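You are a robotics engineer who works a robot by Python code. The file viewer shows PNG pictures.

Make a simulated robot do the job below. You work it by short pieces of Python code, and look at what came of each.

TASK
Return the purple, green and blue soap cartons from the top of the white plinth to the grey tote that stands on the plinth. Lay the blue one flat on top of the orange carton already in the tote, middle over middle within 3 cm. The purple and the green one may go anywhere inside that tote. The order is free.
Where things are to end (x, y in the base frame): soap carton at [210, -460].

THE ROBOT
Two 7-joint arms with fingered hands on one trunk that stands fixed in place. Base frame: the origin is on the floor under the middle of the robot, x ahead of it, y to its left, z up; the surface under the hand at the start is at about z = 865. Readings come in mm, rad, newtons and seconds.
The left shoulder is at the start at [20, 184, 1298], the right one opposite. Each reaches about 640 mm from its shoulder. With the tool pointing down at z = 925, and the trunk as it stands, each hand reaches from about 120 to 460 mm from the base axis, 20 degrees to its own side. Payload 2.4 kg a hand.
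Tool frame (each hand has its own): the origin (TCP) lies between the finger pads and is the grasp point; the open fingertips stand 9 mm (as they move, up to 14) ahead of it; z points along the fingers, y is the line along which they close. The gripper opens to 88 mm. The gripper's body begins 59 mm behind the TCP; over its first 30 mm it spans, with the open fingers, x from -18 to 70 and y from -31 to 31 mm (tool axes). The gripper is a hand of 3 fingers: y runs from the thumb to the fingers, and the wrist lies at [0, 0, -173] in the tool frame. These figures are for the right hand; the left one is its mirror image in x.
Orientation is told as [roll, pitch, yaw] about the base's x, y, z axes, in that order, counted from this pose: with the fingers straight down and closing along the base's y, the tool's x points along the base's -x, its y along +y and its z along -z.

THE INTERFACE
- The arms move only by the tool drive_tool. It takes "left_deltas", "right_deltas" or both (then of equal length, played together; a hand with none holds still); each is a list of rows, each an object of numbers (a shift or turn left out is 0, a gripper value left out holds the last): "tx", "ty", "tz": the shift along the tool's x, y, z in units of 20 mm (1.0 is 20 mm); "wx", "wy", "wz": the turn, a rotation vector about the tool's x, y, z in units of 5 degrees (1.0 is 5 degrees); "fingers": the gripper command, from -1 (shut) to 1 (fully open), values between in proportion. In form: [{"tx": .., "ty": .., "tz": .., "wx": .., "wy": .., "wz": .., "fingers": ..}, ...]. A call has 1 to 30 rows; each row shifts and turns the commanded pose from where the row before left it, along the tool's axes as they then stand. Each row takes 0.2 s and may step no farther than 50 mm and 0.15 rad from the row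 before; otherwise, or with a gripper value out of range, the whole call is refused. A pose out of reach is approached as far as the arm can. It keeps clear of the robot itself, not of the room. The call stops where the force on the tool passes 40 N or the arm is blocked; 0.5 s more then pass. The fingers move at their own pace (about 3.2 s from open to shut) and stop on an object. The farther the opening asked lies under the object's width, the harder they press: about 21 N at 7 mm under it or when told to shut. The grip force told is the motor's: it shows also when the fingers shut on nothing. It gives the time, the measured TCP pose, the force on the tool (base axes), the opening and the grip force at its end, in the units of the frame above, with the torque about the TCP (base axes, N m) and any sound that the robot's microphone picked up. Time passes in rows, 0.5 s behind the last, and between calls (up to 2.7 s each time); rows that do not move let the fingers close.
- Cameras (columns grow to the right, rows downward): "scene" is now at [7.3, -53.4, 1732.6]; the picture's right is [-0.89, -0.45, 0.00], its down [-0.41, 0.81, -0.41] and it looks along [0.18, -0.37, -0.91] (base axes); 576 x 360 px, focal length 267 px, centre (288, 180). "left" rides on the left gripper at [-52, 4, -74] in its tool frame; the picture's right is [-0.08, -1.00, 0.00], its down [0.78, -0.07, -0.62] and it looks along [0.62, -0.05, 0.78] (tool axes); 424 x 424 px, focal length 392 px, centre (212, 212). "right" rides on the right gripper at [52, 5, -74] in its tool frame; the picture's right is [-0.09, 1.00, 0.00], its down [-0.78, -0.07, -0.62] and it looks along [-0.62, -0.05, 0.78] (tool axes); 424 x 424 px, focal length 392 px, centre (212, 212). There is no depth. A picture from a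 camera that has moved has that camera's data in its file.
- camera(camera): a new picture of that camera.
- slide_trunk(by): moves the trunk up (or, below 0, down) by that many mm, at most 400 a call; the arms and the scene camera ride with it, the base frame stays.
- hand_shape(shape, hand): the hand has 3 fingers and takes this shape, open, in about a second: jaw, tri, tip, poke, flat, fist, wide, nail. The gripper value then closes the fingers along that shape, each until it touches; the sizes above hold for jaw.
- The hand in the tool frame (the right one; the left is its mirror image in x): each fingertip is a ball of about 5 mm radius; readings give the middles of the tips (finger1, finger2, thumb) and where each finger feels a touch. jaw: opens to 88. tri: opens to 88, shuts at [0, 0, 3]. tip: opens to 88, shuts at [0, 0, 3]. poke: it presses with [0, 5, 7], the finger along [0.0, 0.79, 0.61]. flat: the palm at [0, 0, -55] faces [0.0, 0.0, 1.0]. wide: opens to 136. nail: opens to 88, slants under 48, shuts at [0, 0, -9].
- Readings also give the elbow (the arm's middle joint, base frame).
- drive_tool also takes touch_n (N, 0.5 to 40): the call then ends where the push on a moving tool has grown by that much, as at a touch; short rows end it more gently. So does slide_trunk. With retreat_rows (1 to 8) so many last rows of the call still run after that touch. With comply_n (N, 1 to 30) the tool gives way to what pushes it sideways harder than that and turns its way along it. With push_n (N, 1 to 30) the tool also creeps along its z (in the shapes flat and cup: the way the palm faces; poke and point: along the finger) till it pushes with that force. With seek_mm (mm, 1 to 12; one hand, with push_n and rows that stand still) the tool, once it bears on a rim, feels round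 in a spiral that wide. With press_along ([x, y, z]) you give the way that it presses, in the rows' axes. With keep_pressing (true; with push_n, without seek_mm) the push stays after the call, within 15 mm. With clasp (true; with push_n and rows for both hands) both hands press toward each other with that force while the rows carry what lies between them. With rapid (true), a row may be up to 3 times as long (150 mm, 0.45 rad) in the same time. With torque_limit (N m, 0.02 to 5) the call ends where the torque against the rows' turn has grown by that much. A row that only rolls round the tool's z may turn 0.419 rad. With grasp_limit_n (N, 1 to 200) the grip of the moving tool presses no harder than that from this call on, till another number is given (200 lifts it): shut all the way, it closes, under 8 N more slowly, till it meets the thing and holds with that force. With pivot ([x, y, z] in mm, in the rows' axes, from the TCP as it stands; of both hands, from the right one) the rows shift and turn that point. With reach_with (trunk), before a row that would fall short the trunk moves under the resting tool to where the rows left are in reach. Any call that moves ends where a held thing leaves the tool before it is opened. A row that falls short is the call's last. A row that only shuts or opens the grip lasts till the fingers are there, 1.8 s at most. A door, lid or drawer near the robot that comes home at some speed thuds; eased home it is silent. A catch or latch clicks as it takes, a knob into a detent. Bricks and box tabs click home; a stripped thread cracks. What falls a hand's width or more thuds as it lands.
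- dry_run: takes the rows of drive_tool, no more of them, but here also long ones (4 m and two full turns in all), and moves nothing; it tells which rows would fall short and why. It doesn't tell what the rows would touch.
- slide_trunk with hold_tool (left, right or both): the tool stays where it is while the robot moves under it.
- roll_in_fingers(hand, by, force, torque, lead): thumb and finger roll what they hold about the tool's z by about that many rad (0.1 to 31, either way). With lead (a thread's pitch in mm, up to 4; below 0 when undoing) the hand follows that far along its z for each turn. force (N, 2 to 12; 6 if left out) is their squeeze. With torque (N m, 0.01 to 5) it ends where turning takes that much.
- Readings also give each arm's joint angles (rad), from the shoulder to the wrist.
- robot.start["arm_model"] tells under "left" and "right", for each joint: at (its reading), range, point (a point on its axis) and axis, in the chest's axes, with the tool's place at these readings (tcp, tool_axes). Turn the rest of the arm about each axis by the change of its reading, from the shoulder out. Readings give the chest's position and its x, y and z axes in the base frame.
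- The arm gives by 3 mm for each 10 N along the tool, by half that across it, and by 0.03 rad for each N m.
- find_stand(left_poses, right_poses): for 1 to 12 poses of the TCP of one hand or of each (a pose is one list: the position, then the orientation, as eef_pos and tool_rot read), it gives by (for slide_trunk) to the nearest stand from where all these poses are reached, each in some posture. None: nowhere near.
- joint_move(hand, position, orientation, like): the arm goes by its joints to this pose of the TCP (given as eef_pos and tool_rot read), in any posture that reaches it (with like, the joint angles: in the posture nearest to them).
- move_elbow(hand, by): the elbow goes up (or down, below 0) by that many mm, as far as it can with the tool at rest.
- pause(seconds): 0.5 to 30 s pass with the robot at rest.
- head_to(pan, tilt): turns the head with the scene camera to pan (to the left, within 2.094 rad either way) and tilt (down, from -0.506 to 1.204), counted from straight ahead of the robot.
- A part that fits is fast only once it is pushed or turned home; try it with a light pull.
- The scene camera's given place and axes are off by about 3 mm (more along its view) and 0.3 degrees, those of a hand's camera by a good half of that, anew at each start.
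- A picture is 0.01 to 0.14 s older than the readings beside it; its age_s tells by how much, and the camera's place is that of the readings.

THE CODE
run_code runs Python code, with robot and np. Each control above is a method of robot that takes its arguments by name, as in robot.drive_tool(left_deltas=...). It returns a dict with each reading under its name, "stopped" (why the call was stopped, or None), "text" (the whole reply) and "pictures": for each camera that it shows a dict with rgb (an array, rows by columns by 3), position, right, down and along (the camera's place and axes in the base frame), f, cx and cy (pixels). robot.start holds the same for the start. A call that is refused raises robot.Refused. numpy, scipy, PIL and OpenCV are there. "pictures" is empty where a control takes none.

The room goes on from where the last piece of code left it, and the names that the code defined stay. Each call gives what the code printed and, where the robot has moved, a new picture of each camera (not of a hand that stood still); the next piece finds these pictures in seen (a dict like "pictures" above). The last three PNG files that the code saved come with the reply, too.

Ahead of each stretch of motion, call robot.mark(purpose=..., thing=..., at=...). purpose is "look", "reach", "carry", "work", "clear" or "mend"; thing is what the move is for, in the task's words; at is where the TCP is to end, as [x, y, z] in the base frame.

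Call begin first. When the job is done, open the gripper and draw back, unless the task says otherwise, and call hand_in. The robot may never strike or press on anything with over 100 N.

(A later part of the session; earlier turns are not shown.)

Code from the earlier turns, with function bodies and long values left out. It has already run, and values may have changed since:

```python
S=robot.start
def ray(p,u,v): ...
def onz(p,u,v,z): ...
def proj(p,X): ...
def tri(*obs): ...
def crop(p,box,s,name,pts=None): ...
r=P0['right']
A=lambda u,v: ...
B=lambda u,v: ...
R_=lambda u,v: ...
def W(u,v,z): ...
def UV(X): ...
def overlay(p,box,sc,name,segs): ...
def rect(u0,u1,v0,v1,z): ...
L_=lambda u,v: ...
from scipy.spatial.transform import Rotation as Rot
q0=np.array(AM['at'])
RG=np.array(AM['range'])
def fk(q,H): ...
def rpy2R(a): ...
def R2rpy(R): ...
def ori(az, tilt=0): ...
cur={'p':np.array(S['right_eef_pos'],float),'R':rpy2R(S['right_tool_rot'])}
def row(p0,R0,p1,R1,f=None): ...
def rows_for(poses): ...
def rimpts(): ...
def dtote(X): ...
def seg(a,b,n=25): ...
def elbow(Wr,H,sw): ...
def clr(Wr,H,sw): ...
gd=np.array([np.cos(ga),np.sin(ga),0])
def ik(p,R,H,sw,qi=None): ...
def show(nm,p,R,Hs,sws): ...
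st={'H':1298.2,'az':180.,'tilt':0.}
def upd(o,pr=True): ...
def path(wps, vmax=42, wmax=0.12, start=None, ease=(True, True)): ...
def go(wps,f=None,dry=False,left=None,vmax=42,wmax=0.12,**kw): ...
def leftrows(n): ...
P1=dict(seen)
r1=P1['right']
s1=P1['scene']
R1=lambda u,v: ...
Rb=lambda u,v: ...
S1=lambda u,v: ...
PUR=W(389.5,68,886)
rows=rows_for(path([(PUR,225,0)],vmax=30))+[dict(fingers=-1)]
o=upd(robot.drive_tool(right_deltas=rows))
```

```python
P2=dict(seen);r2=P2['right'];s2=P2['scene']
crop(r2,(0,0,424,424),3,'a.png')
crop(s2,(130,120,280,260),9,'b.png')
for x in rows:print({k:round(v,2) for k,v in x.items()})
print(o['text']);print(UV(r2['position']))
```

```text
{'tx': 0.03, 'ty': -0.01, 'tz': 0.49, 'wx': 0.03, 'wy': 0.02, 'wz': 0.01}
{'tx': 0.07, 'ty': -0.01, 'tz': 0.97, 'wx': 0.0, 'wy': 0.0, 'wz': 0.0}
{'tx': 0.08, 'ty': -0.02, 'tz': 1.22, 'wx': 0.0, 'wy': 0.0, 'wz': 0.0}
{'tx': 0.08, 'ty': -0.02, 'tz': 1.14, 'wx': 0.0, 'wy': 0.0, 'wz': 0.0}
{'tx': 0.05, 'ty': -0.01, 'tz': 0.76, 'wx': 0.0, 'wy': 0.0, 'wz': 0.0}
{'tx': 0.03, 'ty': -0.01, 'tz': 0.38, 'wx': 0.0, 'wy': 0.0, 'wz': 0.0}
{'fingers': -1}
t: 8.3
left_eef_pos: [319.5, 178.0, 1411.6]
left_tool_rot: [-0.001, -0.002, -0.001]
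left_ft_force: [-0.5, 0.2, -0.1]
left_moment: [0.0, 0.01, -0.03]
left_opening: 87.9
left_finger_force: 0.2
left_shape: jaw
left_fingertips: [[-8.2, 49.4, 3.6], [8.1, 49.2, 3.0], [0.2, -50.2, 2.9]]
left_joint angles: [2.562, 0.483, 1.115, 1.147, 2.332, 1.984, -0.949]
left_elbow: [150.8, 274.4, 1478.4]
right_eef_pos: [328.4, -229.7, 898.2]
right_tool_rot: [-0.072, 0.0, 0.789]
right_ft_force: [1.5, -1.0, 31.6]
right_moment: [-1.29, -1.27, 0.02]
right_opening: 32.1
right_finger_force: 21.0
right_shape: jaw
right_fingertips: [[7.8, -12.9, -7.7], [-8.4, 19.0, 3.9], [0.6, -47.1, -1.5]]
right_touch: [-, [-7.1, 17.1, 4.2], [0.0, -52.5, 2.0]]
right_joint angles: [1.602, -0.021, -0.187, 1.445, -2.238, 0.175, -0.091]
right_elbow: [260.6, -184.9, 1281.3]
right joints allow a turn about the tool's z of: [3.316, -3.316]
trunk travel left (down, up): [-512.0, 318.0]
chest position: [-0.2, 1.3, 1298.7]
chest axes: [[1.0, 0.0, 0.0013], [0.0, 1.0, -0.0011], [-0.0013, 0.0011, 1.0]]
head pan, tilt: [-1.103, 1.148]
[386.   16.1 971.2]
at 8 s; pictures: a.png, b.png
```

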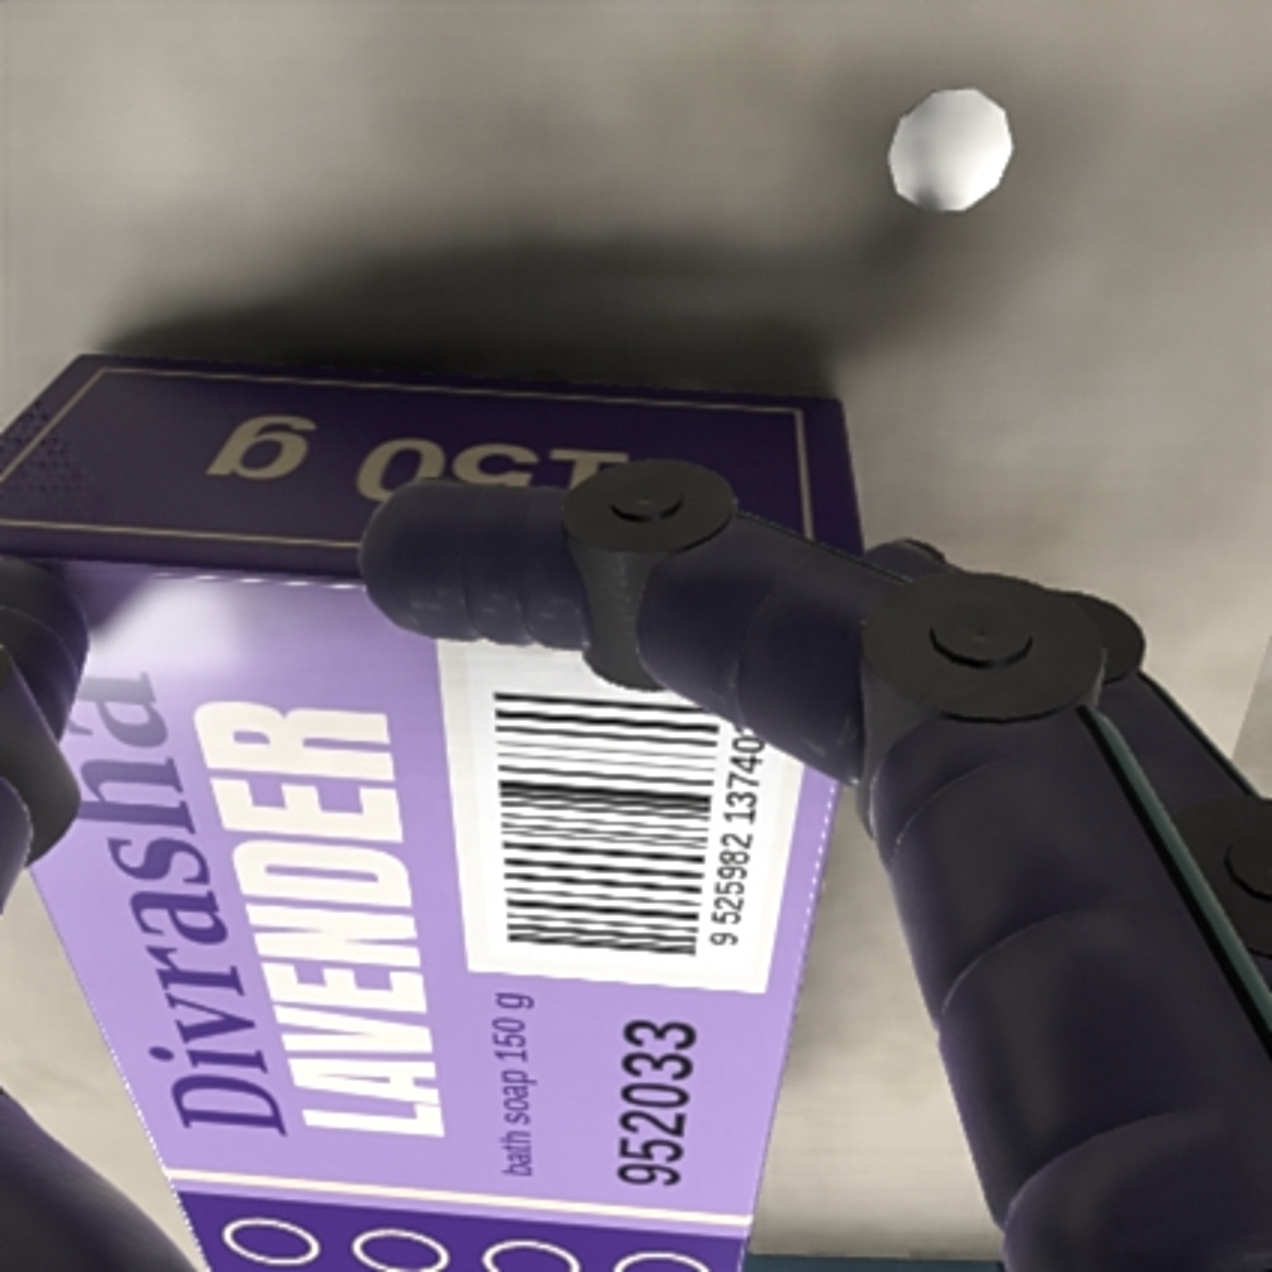

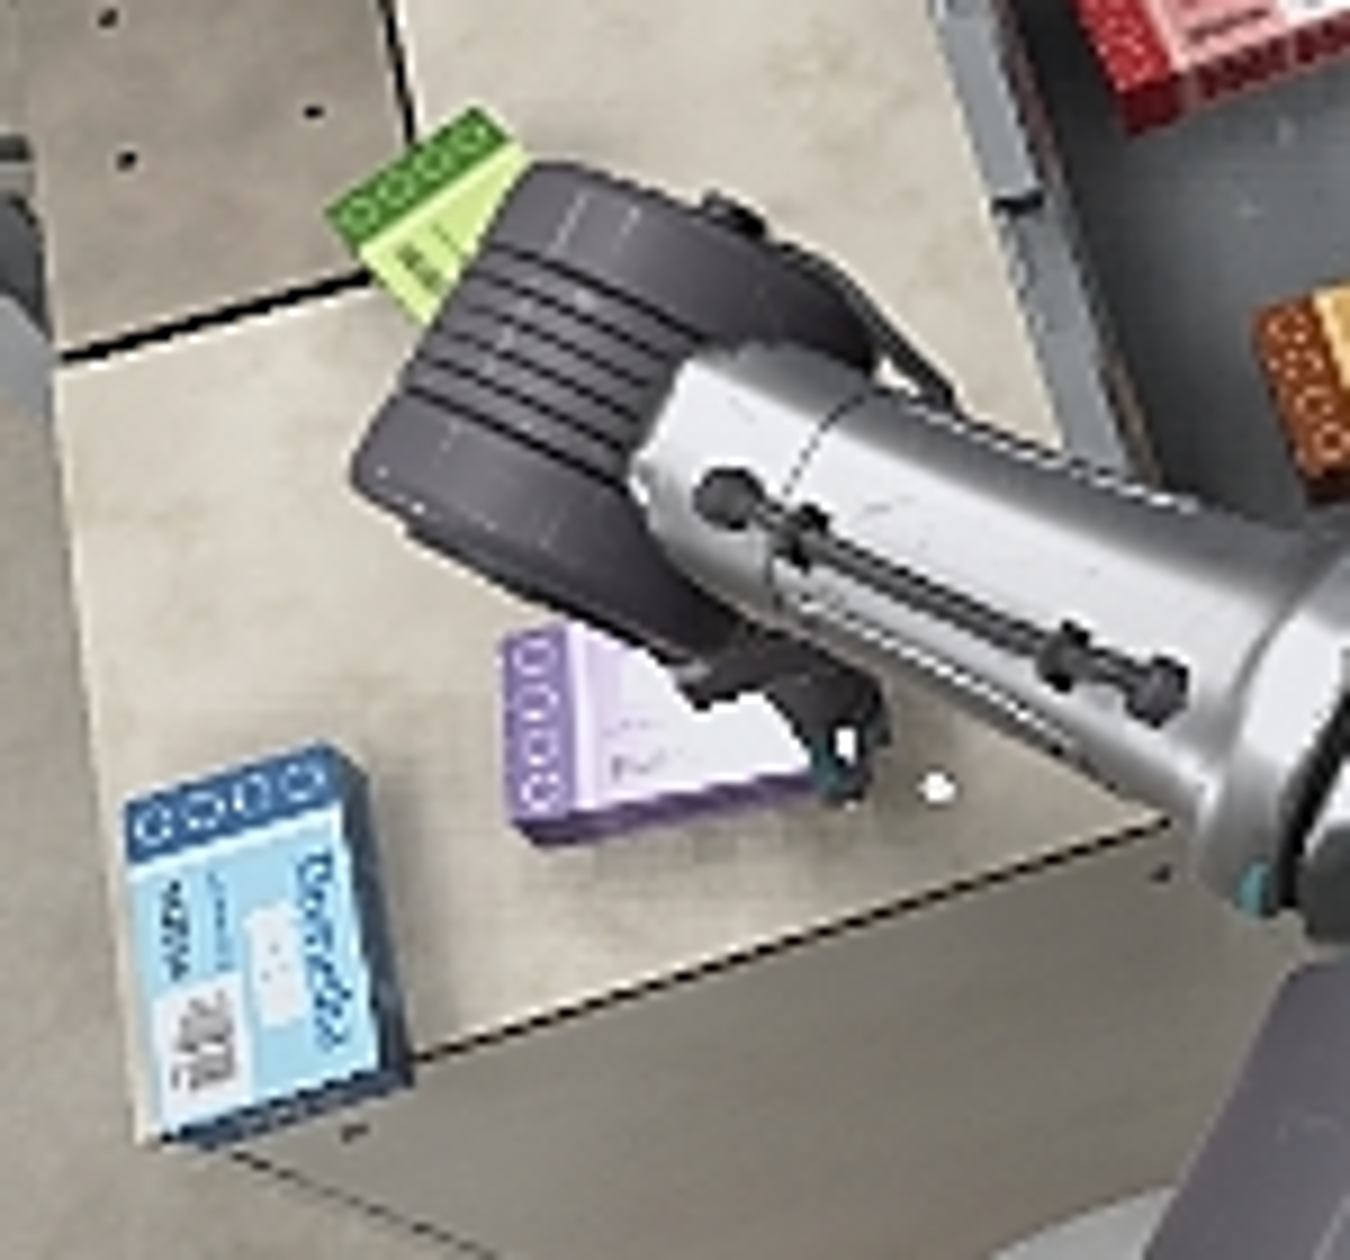

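```python
R2=lambda u,v:(r2,u/3,v/3); S2=lambda u,v:(s2,130+u/9,120+v/9)
X,e=tri(R2(951,149),S2(937,788));print('spot',UV(X),e,UV(onz(*R2(951,149),868)),UV(onz(*S2(937,788),865)),'far screw',UV(onz(*S1(391,359),865)),UV(onz(*S1(1105,957),865)))
for z in (865,868,871):print(z,[UV(onz(*R2(*c),z)).round(1).tolist() for c in [(80,354),(843,399)]])
for z in (897,900,903):print(z,[UV(onz(*R2(*c),z)).round(1).tolist() for c in [(838,790),(742,1270),(30,880),(203,1270),(100,570),(350,587)]])
print([UV(onz(*S2(*c),897)).round(1).tolist() for c in [(501,636),(506,820),(122,802),(326,742),(323,208),(477,105)]])
```

```text
spot [369.9  49.7 865.6] [2.0, 2.0] [369.6  47.  868. ] [371.   51.7 865. ] far screw [1024.4   55.1  865. ] [ 312.9 -316.6  865. ]
865 [[454.0, 62.5, 865.0], [377.7, 71.1, 865.0]]
868 [[452.0, 61.2, 868.0], [377.9, 69.5, 868.0]]
871 [[450.1, 59.9, 871.0], [378.2, 68.0, 871.0]]
897 [[379.7, 92.9, 897.0], [390.8, 189.0, 897.0], [461.6, 105.4, 897.0], [472.3, 195.8, 897.0], [439.1, 67.0, 897.0], [418.8, 69.3, 897.0]]
900 [[379.9, 89.8, 900.0], [390.6, 182.0, 900.0], [458.5, 101.7, 900.0], [468.8, 188.5, 900.0], [437.0, 64.9, 900.0], [417.5, 67.2, 900.0]]
903 [[380.2, 86.7, 903.0], [390.4, 175.0, 903.0], [455.4, 98.1, 903.0], [465.4, 181.2, 903.0], [434.8, 62.9, 903.0], [416.2, 65.0, 903.0]]
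[[468.3, 189.8, 897.0], [395.9, 199.8, 897.0], [446.5, 331.3, 897.0], [446.5, 257.7, 897.0], [678.4, 227.9, 897.0], [708.8, 160.4, 897.0]]
at 8 s; pictures: none, as the robot has not moved
```

```python
PUR=W(422,126,886)
robot.mark(purpose='mend',thing='purple soap carton',at=PUR.tolist())
cur['p']=W(389.5,68,886);cur['R']=ori(225)
o=go([(W(389.5,66,925),225,0),(W(404,92,945),222,0),(W(422,126,938),218.2,0)],f=1,vmax=18)
```

```text
9 rows; every row is in reach
t: 10.6
right_eef_pos: [388.0, -209.6, 939.5]
right_tool_rot: [0.0, 0.004, 0.667]
right_ft_force: [0.4, -0.3, -0.6]
right_moment: [0.01, -0.01, -0.01]
right_opening: 88.0
right_finger_force: 0.1
right_fingertips: [[8.1, 48.9, 3.9], [-7.9, 48.3, 3.5], [0.4, -50.7, 3.5]]
right_joint angles: [1.607, -0.19, -0.433, 1.171, -2.311, 0.611, 0.346]
right_elbow: [257.4, -149.4, 1283.4]
right joints allow a turn about the tool's z of: [2.793, -3.665]
chest position: [-0.9, 0.8, 1297.5]
stopped None UV [422.6 126.1 939.5] arm clr 151 elbow clr [202.]
at 11 s; pictures: scene, right
```

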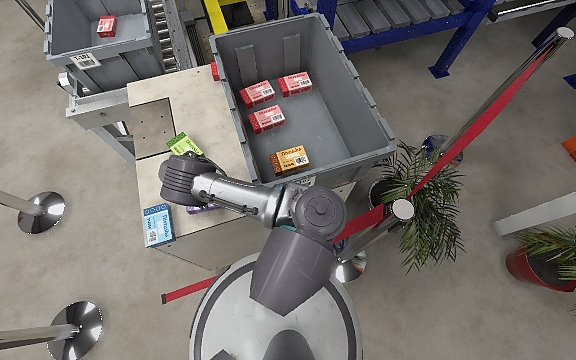

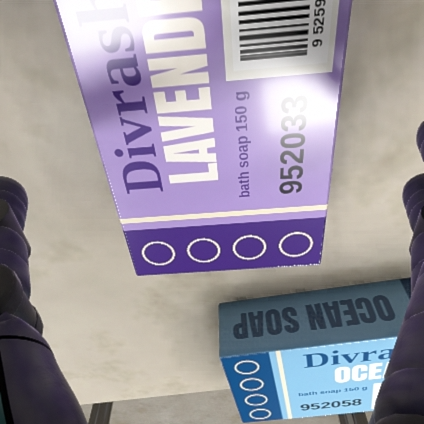

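```python
P3=dict(seen);r3=P3['right']
pp=[onz(r3,u,v,904) for u,v in [(136,275),(321,266),(54.5,0),(353,0)]]
loc=np.array([cur['R'].T@(x-cur['p']) for x in pp]);print(loc)
crop(P3['scene'],(130,110,330,260),7,'b.png')
cur['p']=W(422,126,938);cur['R']=ori(218.2)
def go(wps,f=None,dry=False,vmax=42,wmax=0.12,tail=[],head=[],**kw):
    ps=path(wps,vmax,wmax);rows=rows_for(ps)
    if f is not None:rows[0]['fingers']=f
    rows=head+rows+tail
    d=robot.dry_run(right_deltas=rows);print(len(rows),'rows;',d['text'].split('\n')[0])
    if dry or 'every row' not in d['text']:return d
    o=upd(robot.drive_tool(right_deltas=rows,**kw));st['az'],st['tilt']=wps[-1][1:3]
    e=np.linalg.norm(cur['p']-ps[-1][0]);print('err',cur['p']-ps[-1][0],round(Rot.from_matrix(cur['R'].T@ps[-1][1]).magnitude(),3))
    if o['stopped'] is None and e<4:cur['p'],cur['R']=ps[-1][0].copy(),ps[-1][1]
    return o
if abs(loc[:,1].mean())<3:
    robot.mark(purpose='reach',thing='purple soap carton',at=PUR.tolist())
    o=go([(PUR,218.2,0)],vmax=22,touch_n=6)
```

```text
[[-62.1 -36.3  35.3]
 [-63.1  37.3  35.2]
 [ 36.8 -36.   35.6]
 [ 30.5  37.2  35.6]]
5 rows; every row is in reach
t: 13.1
right_eef_pos: [387.0, -208.7, 886.5]
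right_tool_rot: [0.0, 0.004, 0.669]
right_ft_force: [0.4, -0.4, -0.2]
right_moment: [-0.01, -0.01, 0.0]
right_opening: 88.0
right_finger_force: 0.0
right_fingertips: [[8.1, 48.9, 3.9], [-7.9, 48.3, 3.5], [0.4, -50.7, 3.5]]
right_joint angles: [1.365, -0.15, -0.497, 0.881, -2.316, 0.637, 0.44]
right_elbow: [251.7, -160.0, 1227.4]
right joints allow a turn about the tool's z of: [2.618, -3.665]
chest position: [-0.9, 0.8, 1297.5]
stopped None UV [421.2 126.1 886.5] arm clr 128 elbow clr [148.]
err [-0.5  0.6  0.5] 0.005
at 13 s; pictures: scene, right, b.png
```

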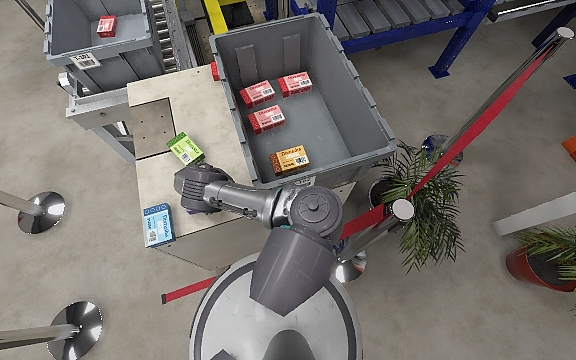

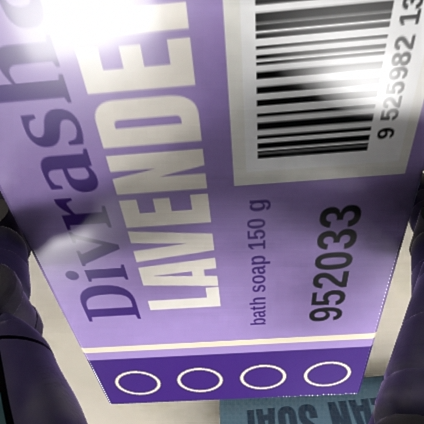

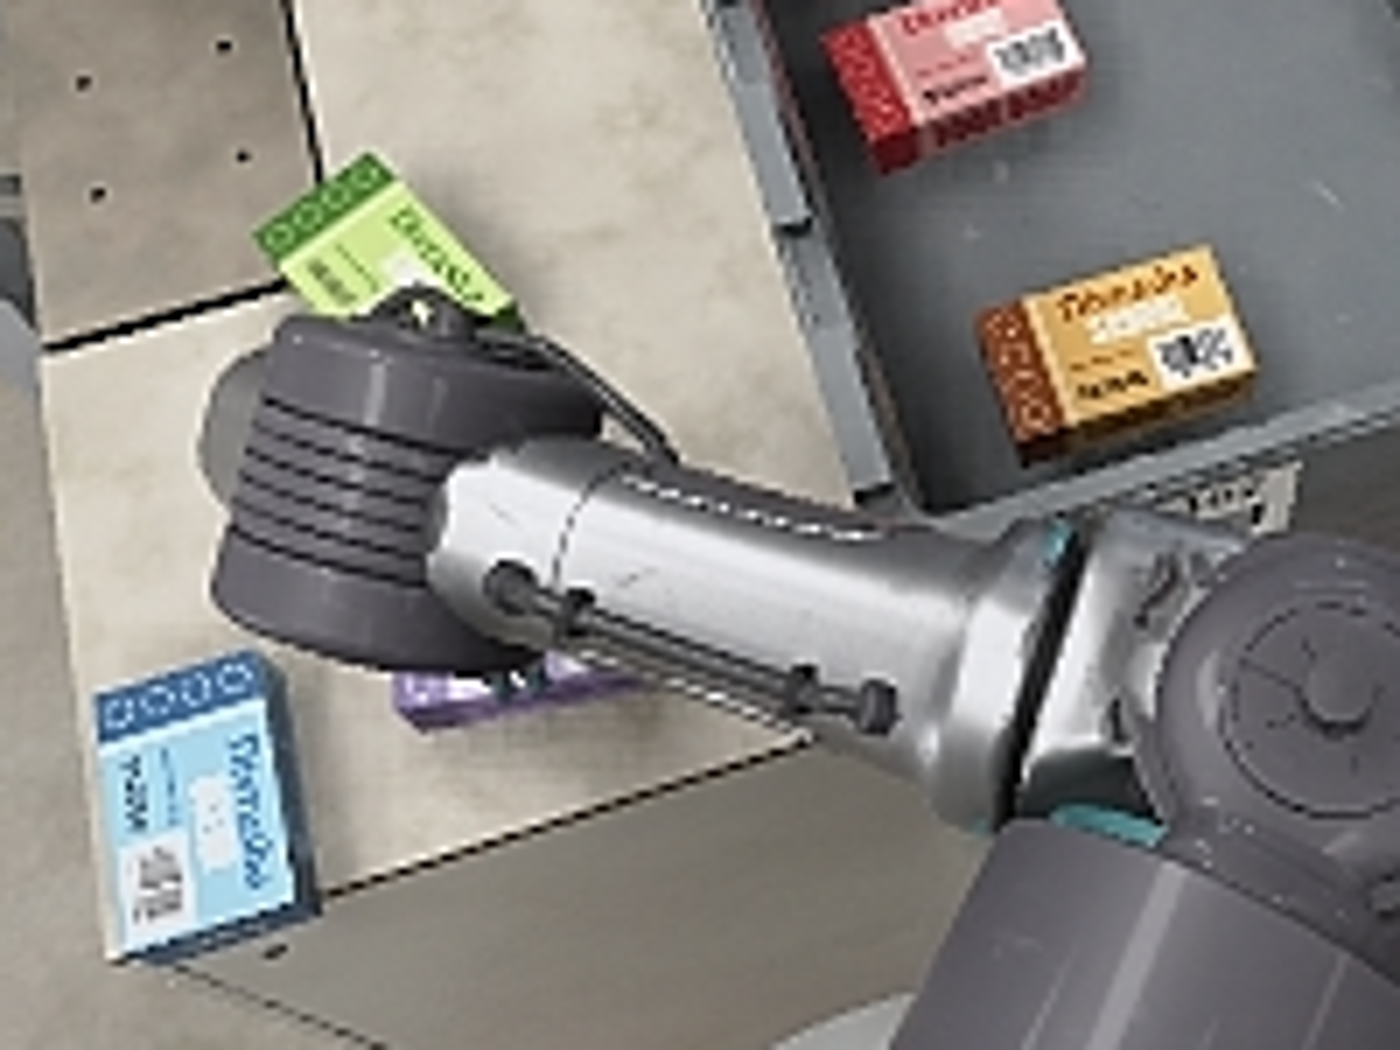

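```python
def grip(f,**kw):
    p,R=cur['p'].copy(),cur['R'].copy()
    o=upd(robot.drive_tool(right_deltas=[dict(fingers=f)],**kw))
    if o['stopped'] is None:cur['p'],cur['R']=p,R
    return o
o=grip(-1)
for az in (315,135):
    m=lambda t:218.2+(az-218.2)*t
    go([(W(425,105,1090),m(.15),0),(W(440,10,1178),m(.4),0),(W(445,-190,1178),m(.8),0),(W(440,-305,1100),az,0),(W(432,-322,960),az,0),(W(432,-322,890),az,0)],dry=True)
```

```text
t: 14.6
right_eef_pos: [387.1, -208.8, 886.7]
right_tool_rot: [0.001, 0.004, 0.667]
right_ft_force: [0.4, -0.5, 0.4]
right_mean force: [0.11, -0.03, -0.03]
right_moment: [-0.02, 0.0, 0.0]
right_opening: 70.9
right_finger_force: 20.8
right_fingertips: [[8.1, 40.1, 3.5], [-7.9, 39.8, 4.0], [-0.4, -38.9, 2.8]]
right_touch: [[7.1, 37.7, 4.3], [-7.8, 38.1, 3.1], [0.2, -35.8, 3.6]]
right_joint angles: [1.367, -0.15, -0.496, 0.881, -2.316, 0.639, 0.438]
right_elbow: [251.7, -160.0, 1227.4]
right joints allow a turn about the tool's z of: [2.618, -3.665]
chest position: [-0.9, 0.8, 1297.5]
stopped None UV [421.4 126.1 886.7] arm clr 128 elbow clr [149.]
25 rows; every row is in reach
24 rows; every row is in reach
at 15 s; pictures: scene, right
```

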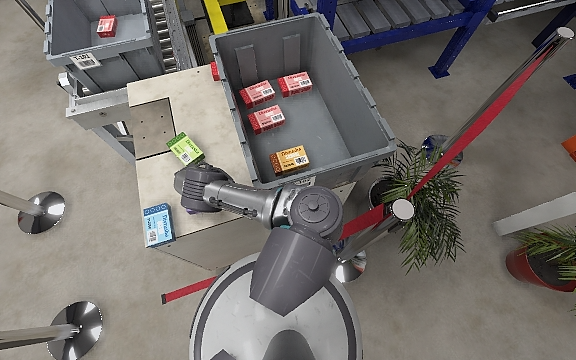

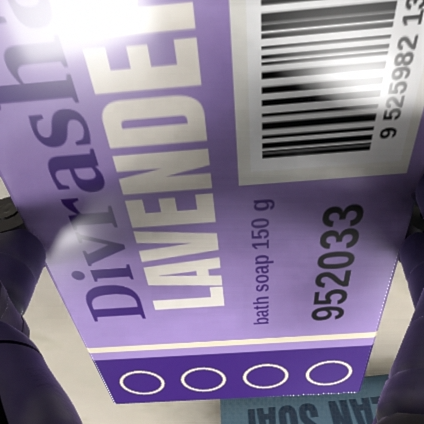

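```python
s3=P3['scene']
print('wrist edge',onz(s3,130+198/7,110+440/7,1112)-np.array([388,-209.6,1112]))
def jac(q,H):
    p,R,pts,ax=fk(q,H);return p,R,np.vstack([np.cross(ax,p-pts).T/1000,ax.T]),pts
def sim(q,poses,H,k=0.,qn=None,sub=3):
    q=np.array(q,float);out=[];p0,R0=fk(q,H)[:2]
    for pt,Rt in poses:
        w=Rot.from_matrix(Rt@R0.T).as_rotvec()
        for j in range(1,sub+1):
            pj=p0+(pt-p0)*j/sub;Rj=Rot.from_rotvec(w*j/sub).as_matrix()@R0
            for it in range(4):
                p,R,J,pts=jac(q,H);e=np.r_[(pj-p)/1000,Rot.from_matrix(Rj@R.T).as_rotvec()]
                Ji=J.T@np.linalg.inv(J@J.T+1e-6*np.eye(6));dq=Ji@e
                if it==0 and k:dq+=(np.eye(7)-Ji@J)@(k*((RG.mean(1) if qn is None else qn)-q))
                q=np.clip(q+dq,RG[:,0]+.01,RG[:,1]-.01)
        p0,R0=pt,Rt;out.append(q.copy())
    return np.array(out)
ps1=path([([322,-222,1190],215,0),([328,-223,985],225,0)],start=(np.array(S['right_eef_pos']),180,0))
ps2=path([(W(389.5,68,886),225,0)],30,start=([328,-223,985],225,0))
ps3=path([(W(389.5,66,925),225,0),(W(404,92,945),222,0),(W(422,126,938),218.2,0)],18,start=(W(389.5,68,886),225,0))
ps4=path([(PUR,218.2,0)],22,start=(W(422,126,938),218.2,0))
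obs=[[1.943,-0.08,-0.229,1.726,-2.306,0.332,-0.033],[1.602,-0.021,-0.187,1.445,-2.238,0.175,-0.091],[1.607,-0.19,-0.433,1.171,-2.311,0.611,0.346],[1.365,-0.15,-0.497,0.881,-2.316,0.637,0.44]]
for k in (0,0.01,0.03):
    q=q0
    for ps,ob in zip((ps1,ps2,ps3,ps4),obs):
        q=sim(q,ps,1298,k)[-1];print(k,q.round(2).tolist(),ob)
```

```text
wrist edge [51.4 40.5  0. ]
0 [1.94, -0.09, -0.25, 1.72, -2.28, 0.35, -0.05] [1.943, -0.08, -0.229, 1.726, -2.306, 0.332, -0.033]
0 [1.55, -0.02, -0.21, 1.37, -2.25, 0.27, -0.06] [1.602, -0.021, -0.187, 1.445, -2.238, 0.175, -0.091]
0 [1.6, -0.19, -0.44, 1.16, -2.3, 0.62, 0.34] [1.607, -0.19, -0.433, 1.171, -2.311, 0.611, 0.346]
0 [1.36, -0.15, -0.5, 0.87, -2.32, 0.64, 0.44] [1.365, -0.15, -0.497, 0.881, -2.316, 0.637, 0.44]
0.01 [1.92, -0.16, -0.31, 1.72, -2.11, 0.41, -0.17] [1.943, -0.08, -0.229, 1.726, -2.306, 0.332, -0.033]
0.01 [1.52, -0.11, -0.34, 1.37, -1.97, 0.36, -0.23] [1.602, -0.021, -0.187, 1.445, -2.238, 0.175, -0.091]
0.01 [1.54, -0.29, -0.64, 1.16, -2.03, 0.72, 0.23] [1.607, -0.19, -0.433, 1.171, -2.311, 0.611, 0.346]
0.01 [1.3, -0.23, -0.75, 0.87, -2.01, 0.73, 0.34] [1.365, -0.15, -0.497, 0.881, -2.316, 0.637, 0.44]
0.03 [1.88, -0.24, -0.41, 1.72, -1.94, 0.5, -0.27] [1.943, -0.08, -0.229, 1.726, -2.306, 0.332, -0.033]
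0.03 [1.48, -0.21, -0.47, 1.37, -1.78, 0.46, -0.31] [1.602, -0.021, -0.187, 1.445, -2.238, 0.175, -0.091]
0.03 [1.5, -0.34, -0.75, 1.16, -1.9, 0.78, 0.19] [1.607, -0.19, -0.433, 1.171, -2.311, 0.611, 0.346]
0.03 [1.25, -0.27, -0.89, 0.87, -1.86, 0.79, 0.31] [1.365, -0.15, -0.497, 0.881, -2.316, 0.637, 0.44]
at 15 s; pictures: none, as the robot has not moved
```

```python
def cartonpts(p,R,tilt,sft):
    Rc=R@ori(0,tilt).T@ori(0,0)
    g=np.array([[x+sft,y,17] for x in np.linspace(-62,62,9) for y in (-56,-37,0,37,56) if abs(y)<40 or abs(x+sft)<20]);return p+g@Rc.T
def rep(q,poses,H,hold=None,step=2):
    Q=sim(q,poses,H)
    for i,(qq,(pt,Rt)) in enumerate(zip(Q,poses)):
        if i%step and i!=len(Q)-1:continue
        p,R,pts,ax=fk(qq,H)
        fa=seg(pts[5]-ax[4]*221,pts[5]);ua=seg(pts[1],pts[1]+ax[2]*239)
        c=[dtote(ua).min(),dtote(pts[3])[0],dtote(fa).min(),dtote(pts[5])[0],dtote(p+R@[72,5,-75])[0],dtote(cartonpts(p,R,*hold)).min() if hold else dtote(np.array([p+R@[0,y,9] for y in (-56,0,56)])).min()]
        print(i,UV(p).round(),'e%.0f'%np.linalg.norm(p-pt),qq.round(2).tolist(),'ua,el,fa,wr,cam,tip',np.round(c))
    return Q[-1]
PP=W(428,-320,890)
wpP=[(W(425,105,1090),233,0),(W(440,10,1178),257,0),(W(445,-190,1178),296,0),(W(438,-303,1100),315,0),(PP+[0,0,90],315,0),(PP,315,0)]
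qa=rep(st['q'],path(wpP),1298,(0,0))
print('to green')
GT=40;GS=20;GG=np.array([561,-334,887.])-gd*GS
HG=1035
qb=rep(qa,path([(W(440,-300,1110),315,0),(W(480,-190,1190),320,12),(W(550,0,1200),330,30),(GG+[0,0,1298-HG+30],340.8,GT)],start=(PP,315,0)),1298)
qc=rep(qb,path([(GG,340.8,GT)],start=(GG+[0,0,30],340.8,GT)),HG)
print(fk(qc,HG)[2][3])
```

```text
0 [422. 126. 903.] e0 [1.44, -0.16, -0.47, 0.98, -2.31, 0.62, 0.39] ua,el,fa,wr,cam,tip [183. 166. 147. 158.  87.  92.]
2 [422. 122. 977.] e0 [1.76, -0.21, -0.42, 1.32, -2.31, 0.63, 0.23] ua,el,fa,wr,cam,tip [226. 234. 159. 159.  83.  91.]
4 [ 424.  112. 1058.] e0 [2.05, -0.23, -0.42, 1.54, -2.38, 0.72, 0.08] ua,el,fa,wr,cam,tip [241. 293. 186. 186.  74.  79.]
6 [ 429.   81. 1133.] e0 [2.31, -0.19, -0.45, 1.68, -2.51, 0.83, -0.14] ua,el,fa,wr,cam,tip [241. 339. 223. 223. 103.  43.]
8 [ 438.   23. 1176.] e0 [2.5, -0.06, -0.52, 1.79, -2.67, 0.86, -0.45] ua,el,fa,wr,cam,tip [241. 367. 241. 241. 137.  45.]
10 [ 444.  -40. 1178.] e0 [2.6, 0.1, -0.6, 1.88, -2.82, 0.78, -0.76] ua,el,fa,wr,cam,tip [241. 377. 237. 237. 146.  47.]
12 [ 446. -108. 1178.] e1 [2.67, 0.21, -0.79, 1.93, -2.85, 0.76, -1.2] ua,el,fa,wr,cam,tip [241. 381. 244. 244. 172.  47.]
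14 [ 445. -182. 1178.] e1 [2.71, 0.33, -1.01, 1.89, -2.85, 0.77, -1.67] ua,el,fa,wr,cam,tip [241. 378. 266. 266. 212.  69.]
16 [ 444. -256. 1152.] e0 [2.73, 0.54, -1.19, 1.78, -2.85, 0.74, -2.11] ua,el,fa,wr,cam,tip [241. 357. 243. 243. 183.  57.]
18 [ 436. -306. 1090.] e0 [2.73, 0.82, -1.24, 1.66, -2.85, 0.62, -2.37] ua,el,fa,wr,cam,tip [241. 314. 183. 183. 114.  50.]
20 [ 429. -319. 1009.] e0 [2.59, 1.09, -1.11, 1.53, -2.85, 0.46, -2.41] ua,el,fa,wr,cam,tip [234. 255. 116. 116.  89.  38.]
22 [ 428. -320.  929.] e1 [1.96, 1.32, -0.49, 1.28, -2.85, 0.4, -2.39] ua,el,fa,wr,cam,tip [200. 183.  93.  93.  88.  37.]
24 [ 428. -320.  890.] e0 [1.26, 1.31, 0.15, 1.09, -2.79, 0.43, -2.42] ua,el,fa,wr,cam,tip [167. 141.  85.  93.  88.  37.]
to green
0 [ 428. -320.  906.] e0 [1.57, 1.34, -0.11, 1.18, -2.85, 0.41, -2.39] ua,el,fa,wr,cam,tip [184. 160.  90.  93.  88.  37.]
2 [ 430. -317.  980.] e0 [2.34, 1.15, -0.93, 1.46, -2.68, 0.45, -2.53] ua,el,fa,wr,cam,tip [224. 230. 103. 103.  91.  40.]
4 [ 435. -309. 1061.] e0 [2.54, 0.87, -1.19, 1.63, -2.61, 0.6, -2.56] ua,el,fa,wr,cam,tip [239. 291. 159. 159. 101.  48.]
6 [ 446. -285. 1136.] e0 [2.61, 0.61, -1.27, 1.71, -2.61, 0.76, -2.5] ua,el,fa,wr,cam,tip [241. 337. 228. 228. 159.  74.]
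8 [ 469. -221. 1181.] e0 [2.65, 0.37, -1.17, 1.84, -2.55, 0.73, -2.44] ua,el,fa,wr,cam,tip [241. 369. 266. 266. 228. 127.]
10 [ 496. -145. 1194.] e0 [2.64, 0.22, -0.98, 1.9, -2.45, 0.6, -2.38] ua,el,fa,wr,cam,tip [241. 378. 265. 265. 196.  81.]
12 [ 524.  -69. 1199.] e0 [2.58, 0.12, -0.78, 1.86, -2.34, 0.48, -2.31] ua,el,fa,wr,cam,tip [241. 374. 245. 245. 183.  78.]
14 [ 553.    8. 1200.] e0 [2.46, 0.05, -0.63, 1.7, -2.27, 0.41, -2.24] ua,el,fa,wr,cam,tip [241. 357. 235. 235. 192.  78.]
16 [ 584.   83. 1193.] e0 [2.26, -0.01, -0.57, 1.42, -2.24, 0.41, -2.14] ua,el,fa,wr,cam,tip [241. 324. 233. 233. 215.  96.]
18 [ 610.  140. 1182.] e0 [2.05, -0.02, -0.6, 1.07, -2.25, 0.48, -2.0] ua,el,fa,wr,cam,tip [240. 283. 238. 238. 243. 138.]
19 [ 615.  152. 1180.] e0 [1.99, -0.02, -0.62, 0.98, -2.25, 0.51, -1.96] ua,el,fa,wr,cam,tip [239. 272. 240. 240. 249. 148.]
0 [615. 152. 908.] e0 [1.98, -0.01, -0.61, 0.98, -2.25, 0.48, -1.97] ua,el,fa,wr,cam,tip [ 59.  69.  87. 135. 182. 136.]
2 [615. 152. 887.] e0 [1.93, 0.0, -0.58, 0.98, -2.23, 0.43, -2.0] ua,el,fa,wr,cam,tip [ 56.  69.  86. 135. 182. 136.]
[ 251.1 -198.8 1099.7]
at 15 s; pictures: none, as the robot has not moved
```

```python
robot.mark(purpose='carry',thing='purple soap carton',at=PP.tolist())
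o=go(wpP[:-1])
P5=robot.camera(camera='scene')['pictures']['scene']
crop(P5,(200,40,420,260),6,'b.png')
```

```text
23 rows; every row is in reach
t: 19.6
right_eef_pos: [76.8, -530.4, 979.9]
right_tool_rot: [0.001, 0.002, 2.355]
right_ft_force: [0.6, 0.9, -2.1]
right_moment: [-0.01, -0.03, 0.0]
right_opening: 69.3
right_finger_force: 20.9
right_fingertips: [[8.1, 40.1, 3.5], [-7.9, 39.8, 4.0], [-0.4, -38.9, 2.8]]
right_touch: [[8.4, 38.1, 4.2], [-8.3, 38.2, 4.1], [0.4, -36.7, 3.3]]
right_joint angles: [2.29, 1.134, -0.93, 1.457, -2.557, 0.469, -2.623]
right_elbow: [92.1, -411.7, 1340.6]
right joints allow a turn about the tool's z of: [5.934, -0.524]
chest position: [-1.1, 0.4, 1297.6]
stopped None UV [ 429.4 -320.7  979.9] arm clr 100 elbow clr [228.]
err [ 0.4 -1.5 -0.1] 0.003
at 20 s; pictures: scene, right, b.png
```

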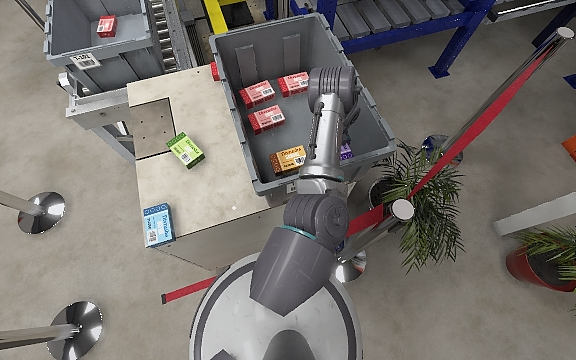

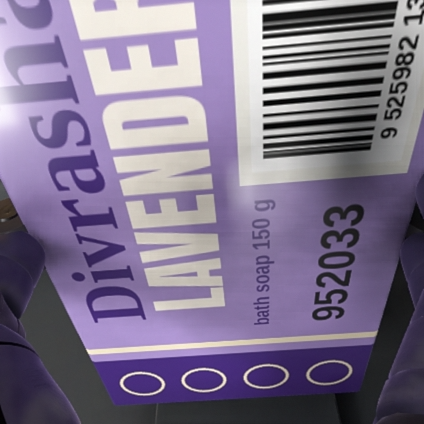

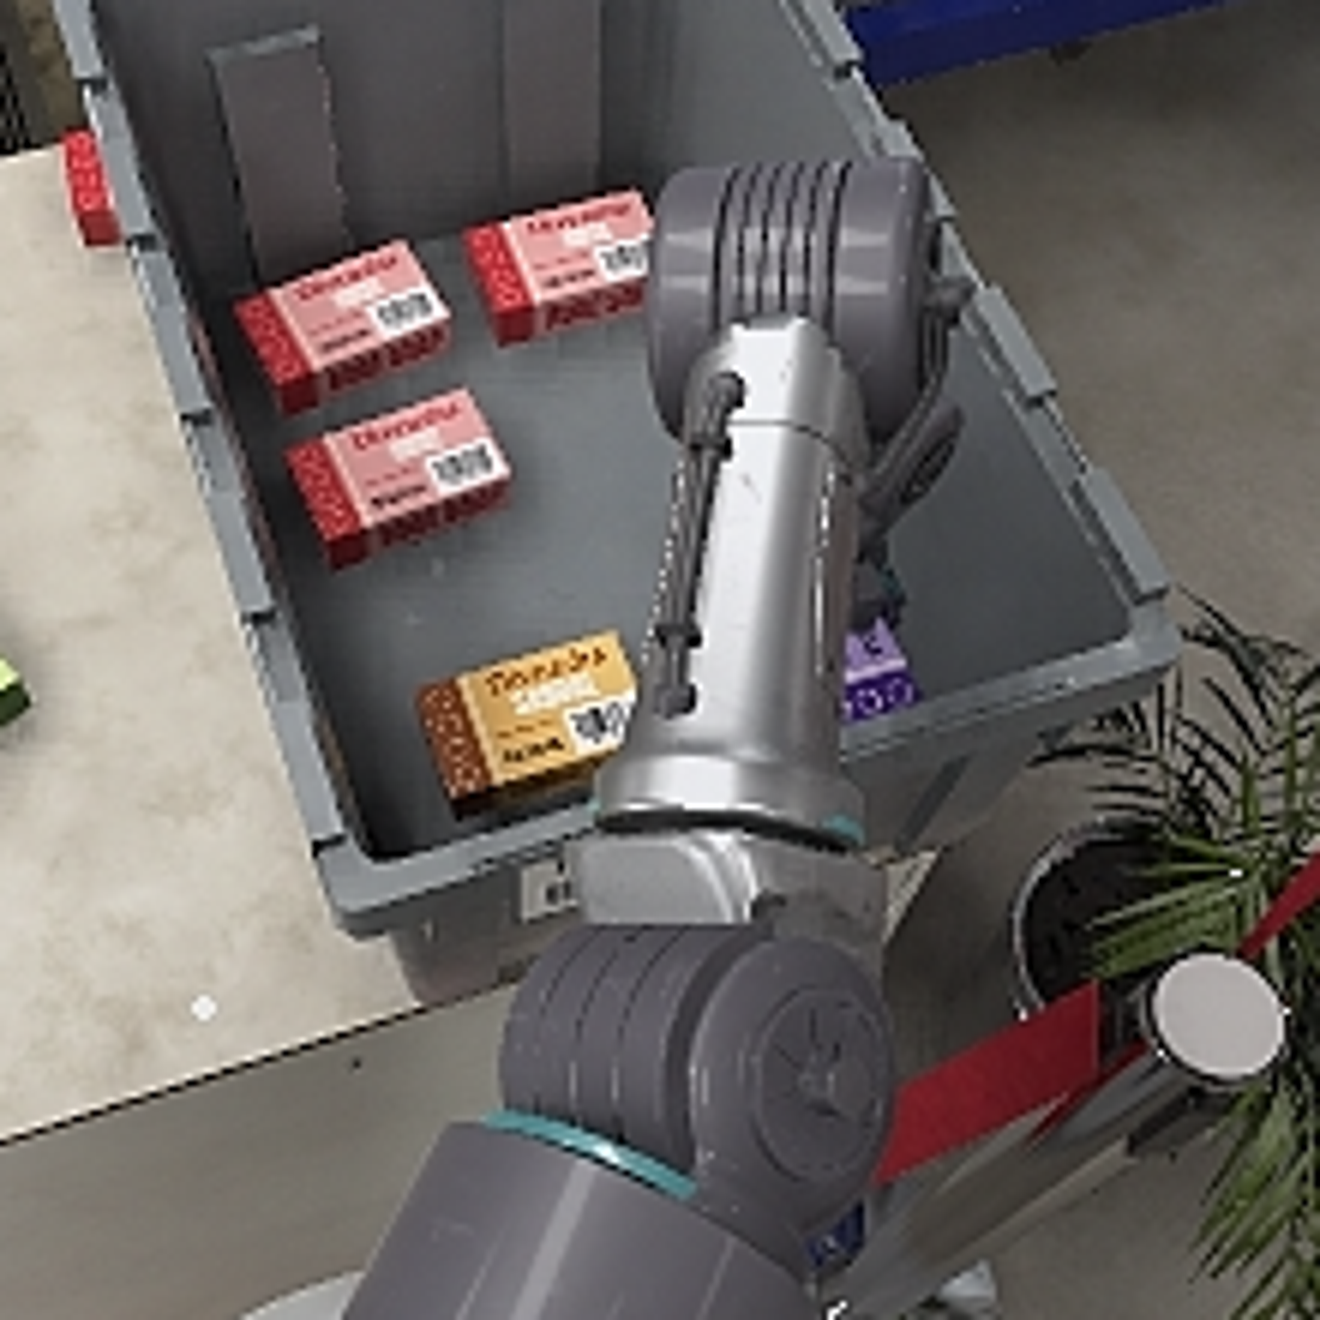

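```python
S5=lambda u,v:(P5,200+u/6,40+v/6)
for z in (1130,1153,1180):print([UV(onz(*S5(*c),z)).round().tolist() for c in [(962,415),(940,470),(915,505)]])
print('rim',[UV(onz(*S5(*c),1112)).round().tolist() for c in [(1130,620),(1130,645),(375,858),(335,905),(350,915),(1175,650),(1030,420)]])
print('green',[onz(P5,u,v,900).round().tolist() for u,v in [(166,143.2),(183,131.6)]])
crop(P5,(150,115,230,185),14,'a.png');crop(seen['right'],(0,212,424,424),3,'b.png')
```

```text
[[442.0, -378.0, 1130.0], [417.0, -355.0, 1130.0], [403.0, -336.0, 1130.0]]
[[427.0, -365.0, 1153.0], [402.0, -343.0, 1153.0], [389.0, -325.0, 1153.0]]
[[409.0, -349.0, 1180.0], [386.0, -328.0, 1180.0], [373.0, -311.0, 1180.0]]
rim [[325.0, -412.0, 1112.0], [313.0, -406.0, 1112.0], [319.0, -56.0, 1112.0], [304.0, -34.0, 1112.0], [298.0, -39.0, 1112.0], [305.0, -424.0, 1112.0], [441.0, -418.0, 1112.0]]
green [[637.0, -318.0, 900.0], [612.0, -387.0, 900.0]]
at 20 s; pictures: a.png, b.png
```

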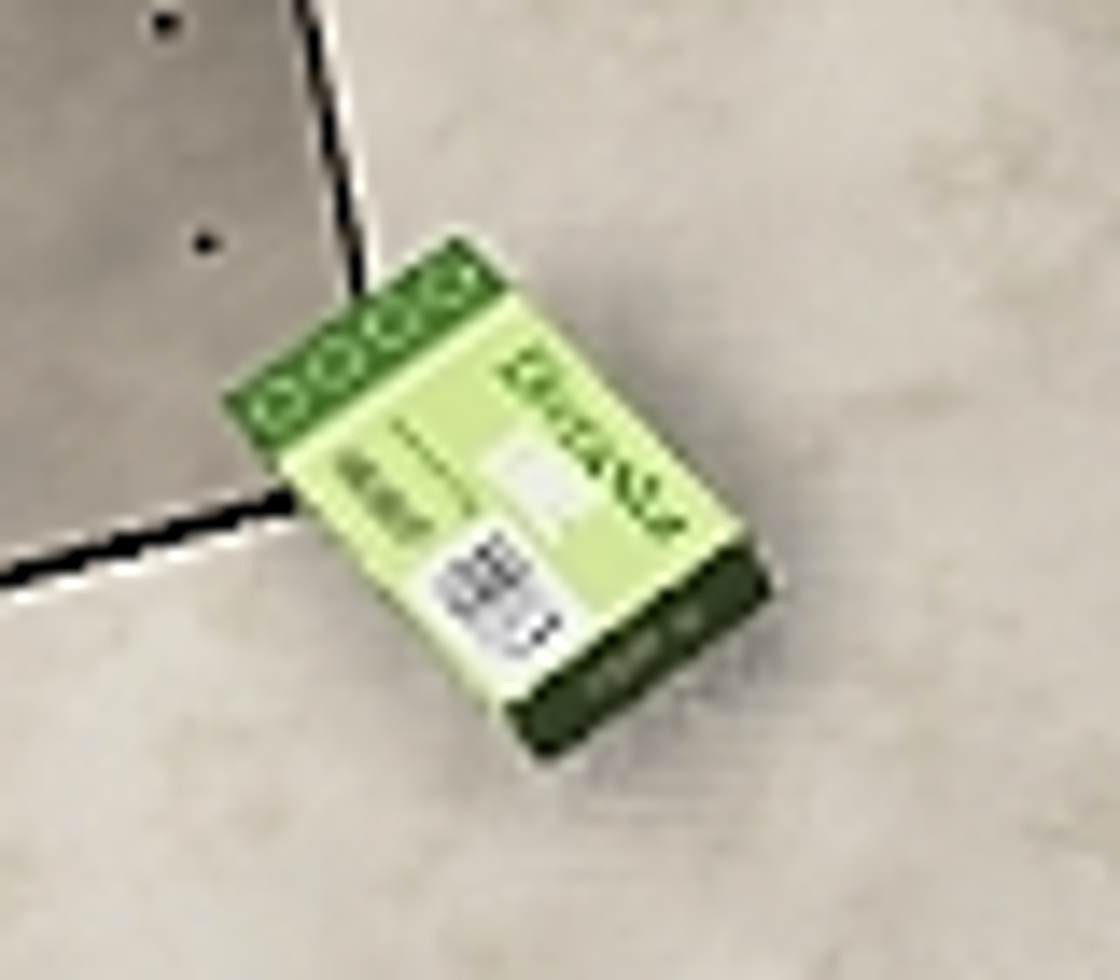

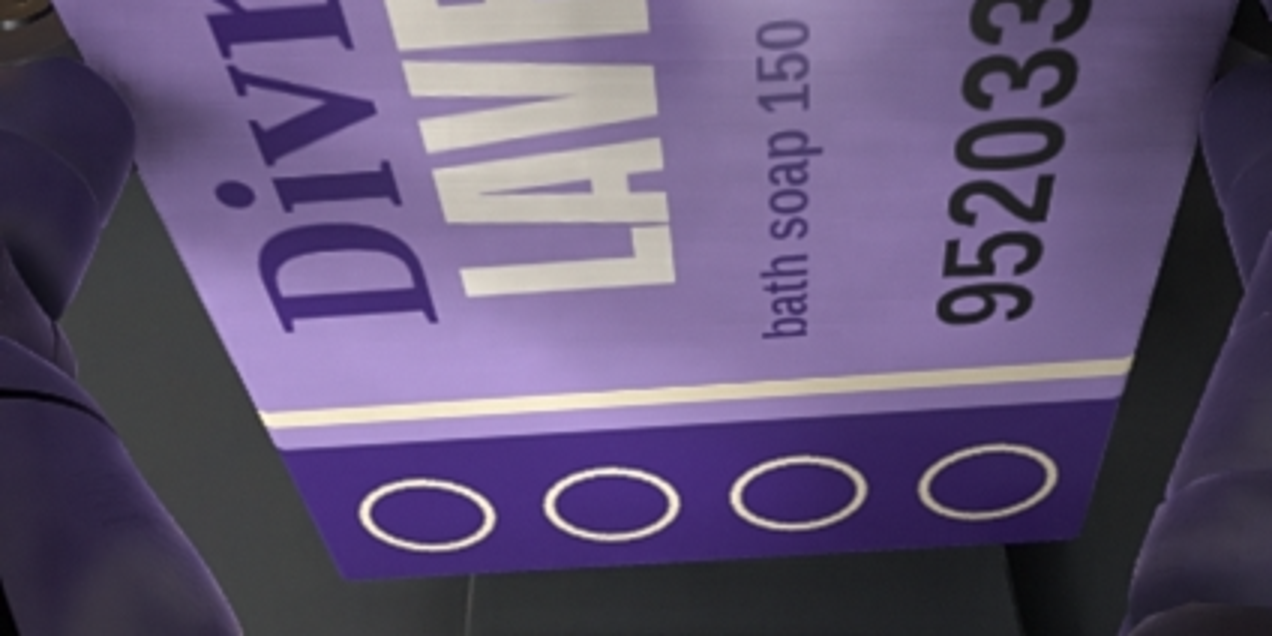

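```python
o=go([(W(428,-320,915),315,0)],vmax=30)
if o['stopped'] is None and np.linalg.norm(o['right_ft_force'])<4:
    o=go([(W(428,-320,882),315,0)],vmax=3.5,touch_n=3)
```

```text
5 rows; every row is in reach
t: 20.9
right_eef_pos: [75.3, -531.5, 916.6]
right_tool_rot: [0.001, 0.002, 2.355]
right_ft_force: [0.3, 0.0, -2.9]
right_moment: [-0.01, -0.03, -0.01]
right_opening: 69.2
right_finger_force: 20.9
right_fingertips: [[8.1, 40.1, 3.5], [-7.9, 39.8, 4.0], [-0.4, -38.9, 2.8]]
right_touch: [[7.3, 38.0, 3.8], [-8.2, 37.8, 3.9], [-0.2, -36.0, 2.8]]
right_joint angles: [1.648, 1.26, -0.314, 1.213, -2.55, 0.447, -2.594]
right_elbow: [90.1, -415.4, 1278.3]
right joints allow a turn about the tool's z of: [5.934, -0.524]
chest position: [0.9, 0.7, 1298.9]
stopped None UV [ 429.1 -322.6  916.6] arm clr 88 elbow clr [168.]
err [-1.1 -2.6  1.6] 0.003
12 rows; every row is in reach
t: 23.4
right_eef_pos: [75.8, -529.2, 892.0]
right_tool_rot: [0.001, 0.002, 2.355]
right_ft_force: [0.1, 0.4, -0.8]
right_moment: [-0.01, -0.02, 0.0]
right_opening: 68.8
right_finger_force: 21.3
right_fingertips: [[8.1, 40.1, 3.5], [-7.8, 39.8, 3.0], [-0.4, -38.9, 2.8]]
right_touch: [[8.5, 38.5, 3.6], [-7.9, 38.3, 2.3], [0.0, -36.5, 1.8]]
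right_joint angles: [1.29, 1.237, -0.003, 1.087, -2.505, 0.466, -2.59]
right_elbow: [86.7, -411.1, 1253.6]
right joints allow a turn about the tool's z of: [5.76, -0.524]
chest position: [0.9, 1.0, 1298.9]
stopped in row 10 (right hand): the force on the tool changed by as much as was asked; the commanded pose now lies on the row's line, as far along as the tool got
stopped stopped in row 10 (right hand): the force on the tool changed by as much as was asked; the commanded pose now lies on the row's line, as far along as the tool got UV [ 427.8 -320.6  892. ] arm clr 78 elbow clr [141.]
err [-0.6 -0.3 10. ] 0.003
at 23 s; pictures: scene, right
```

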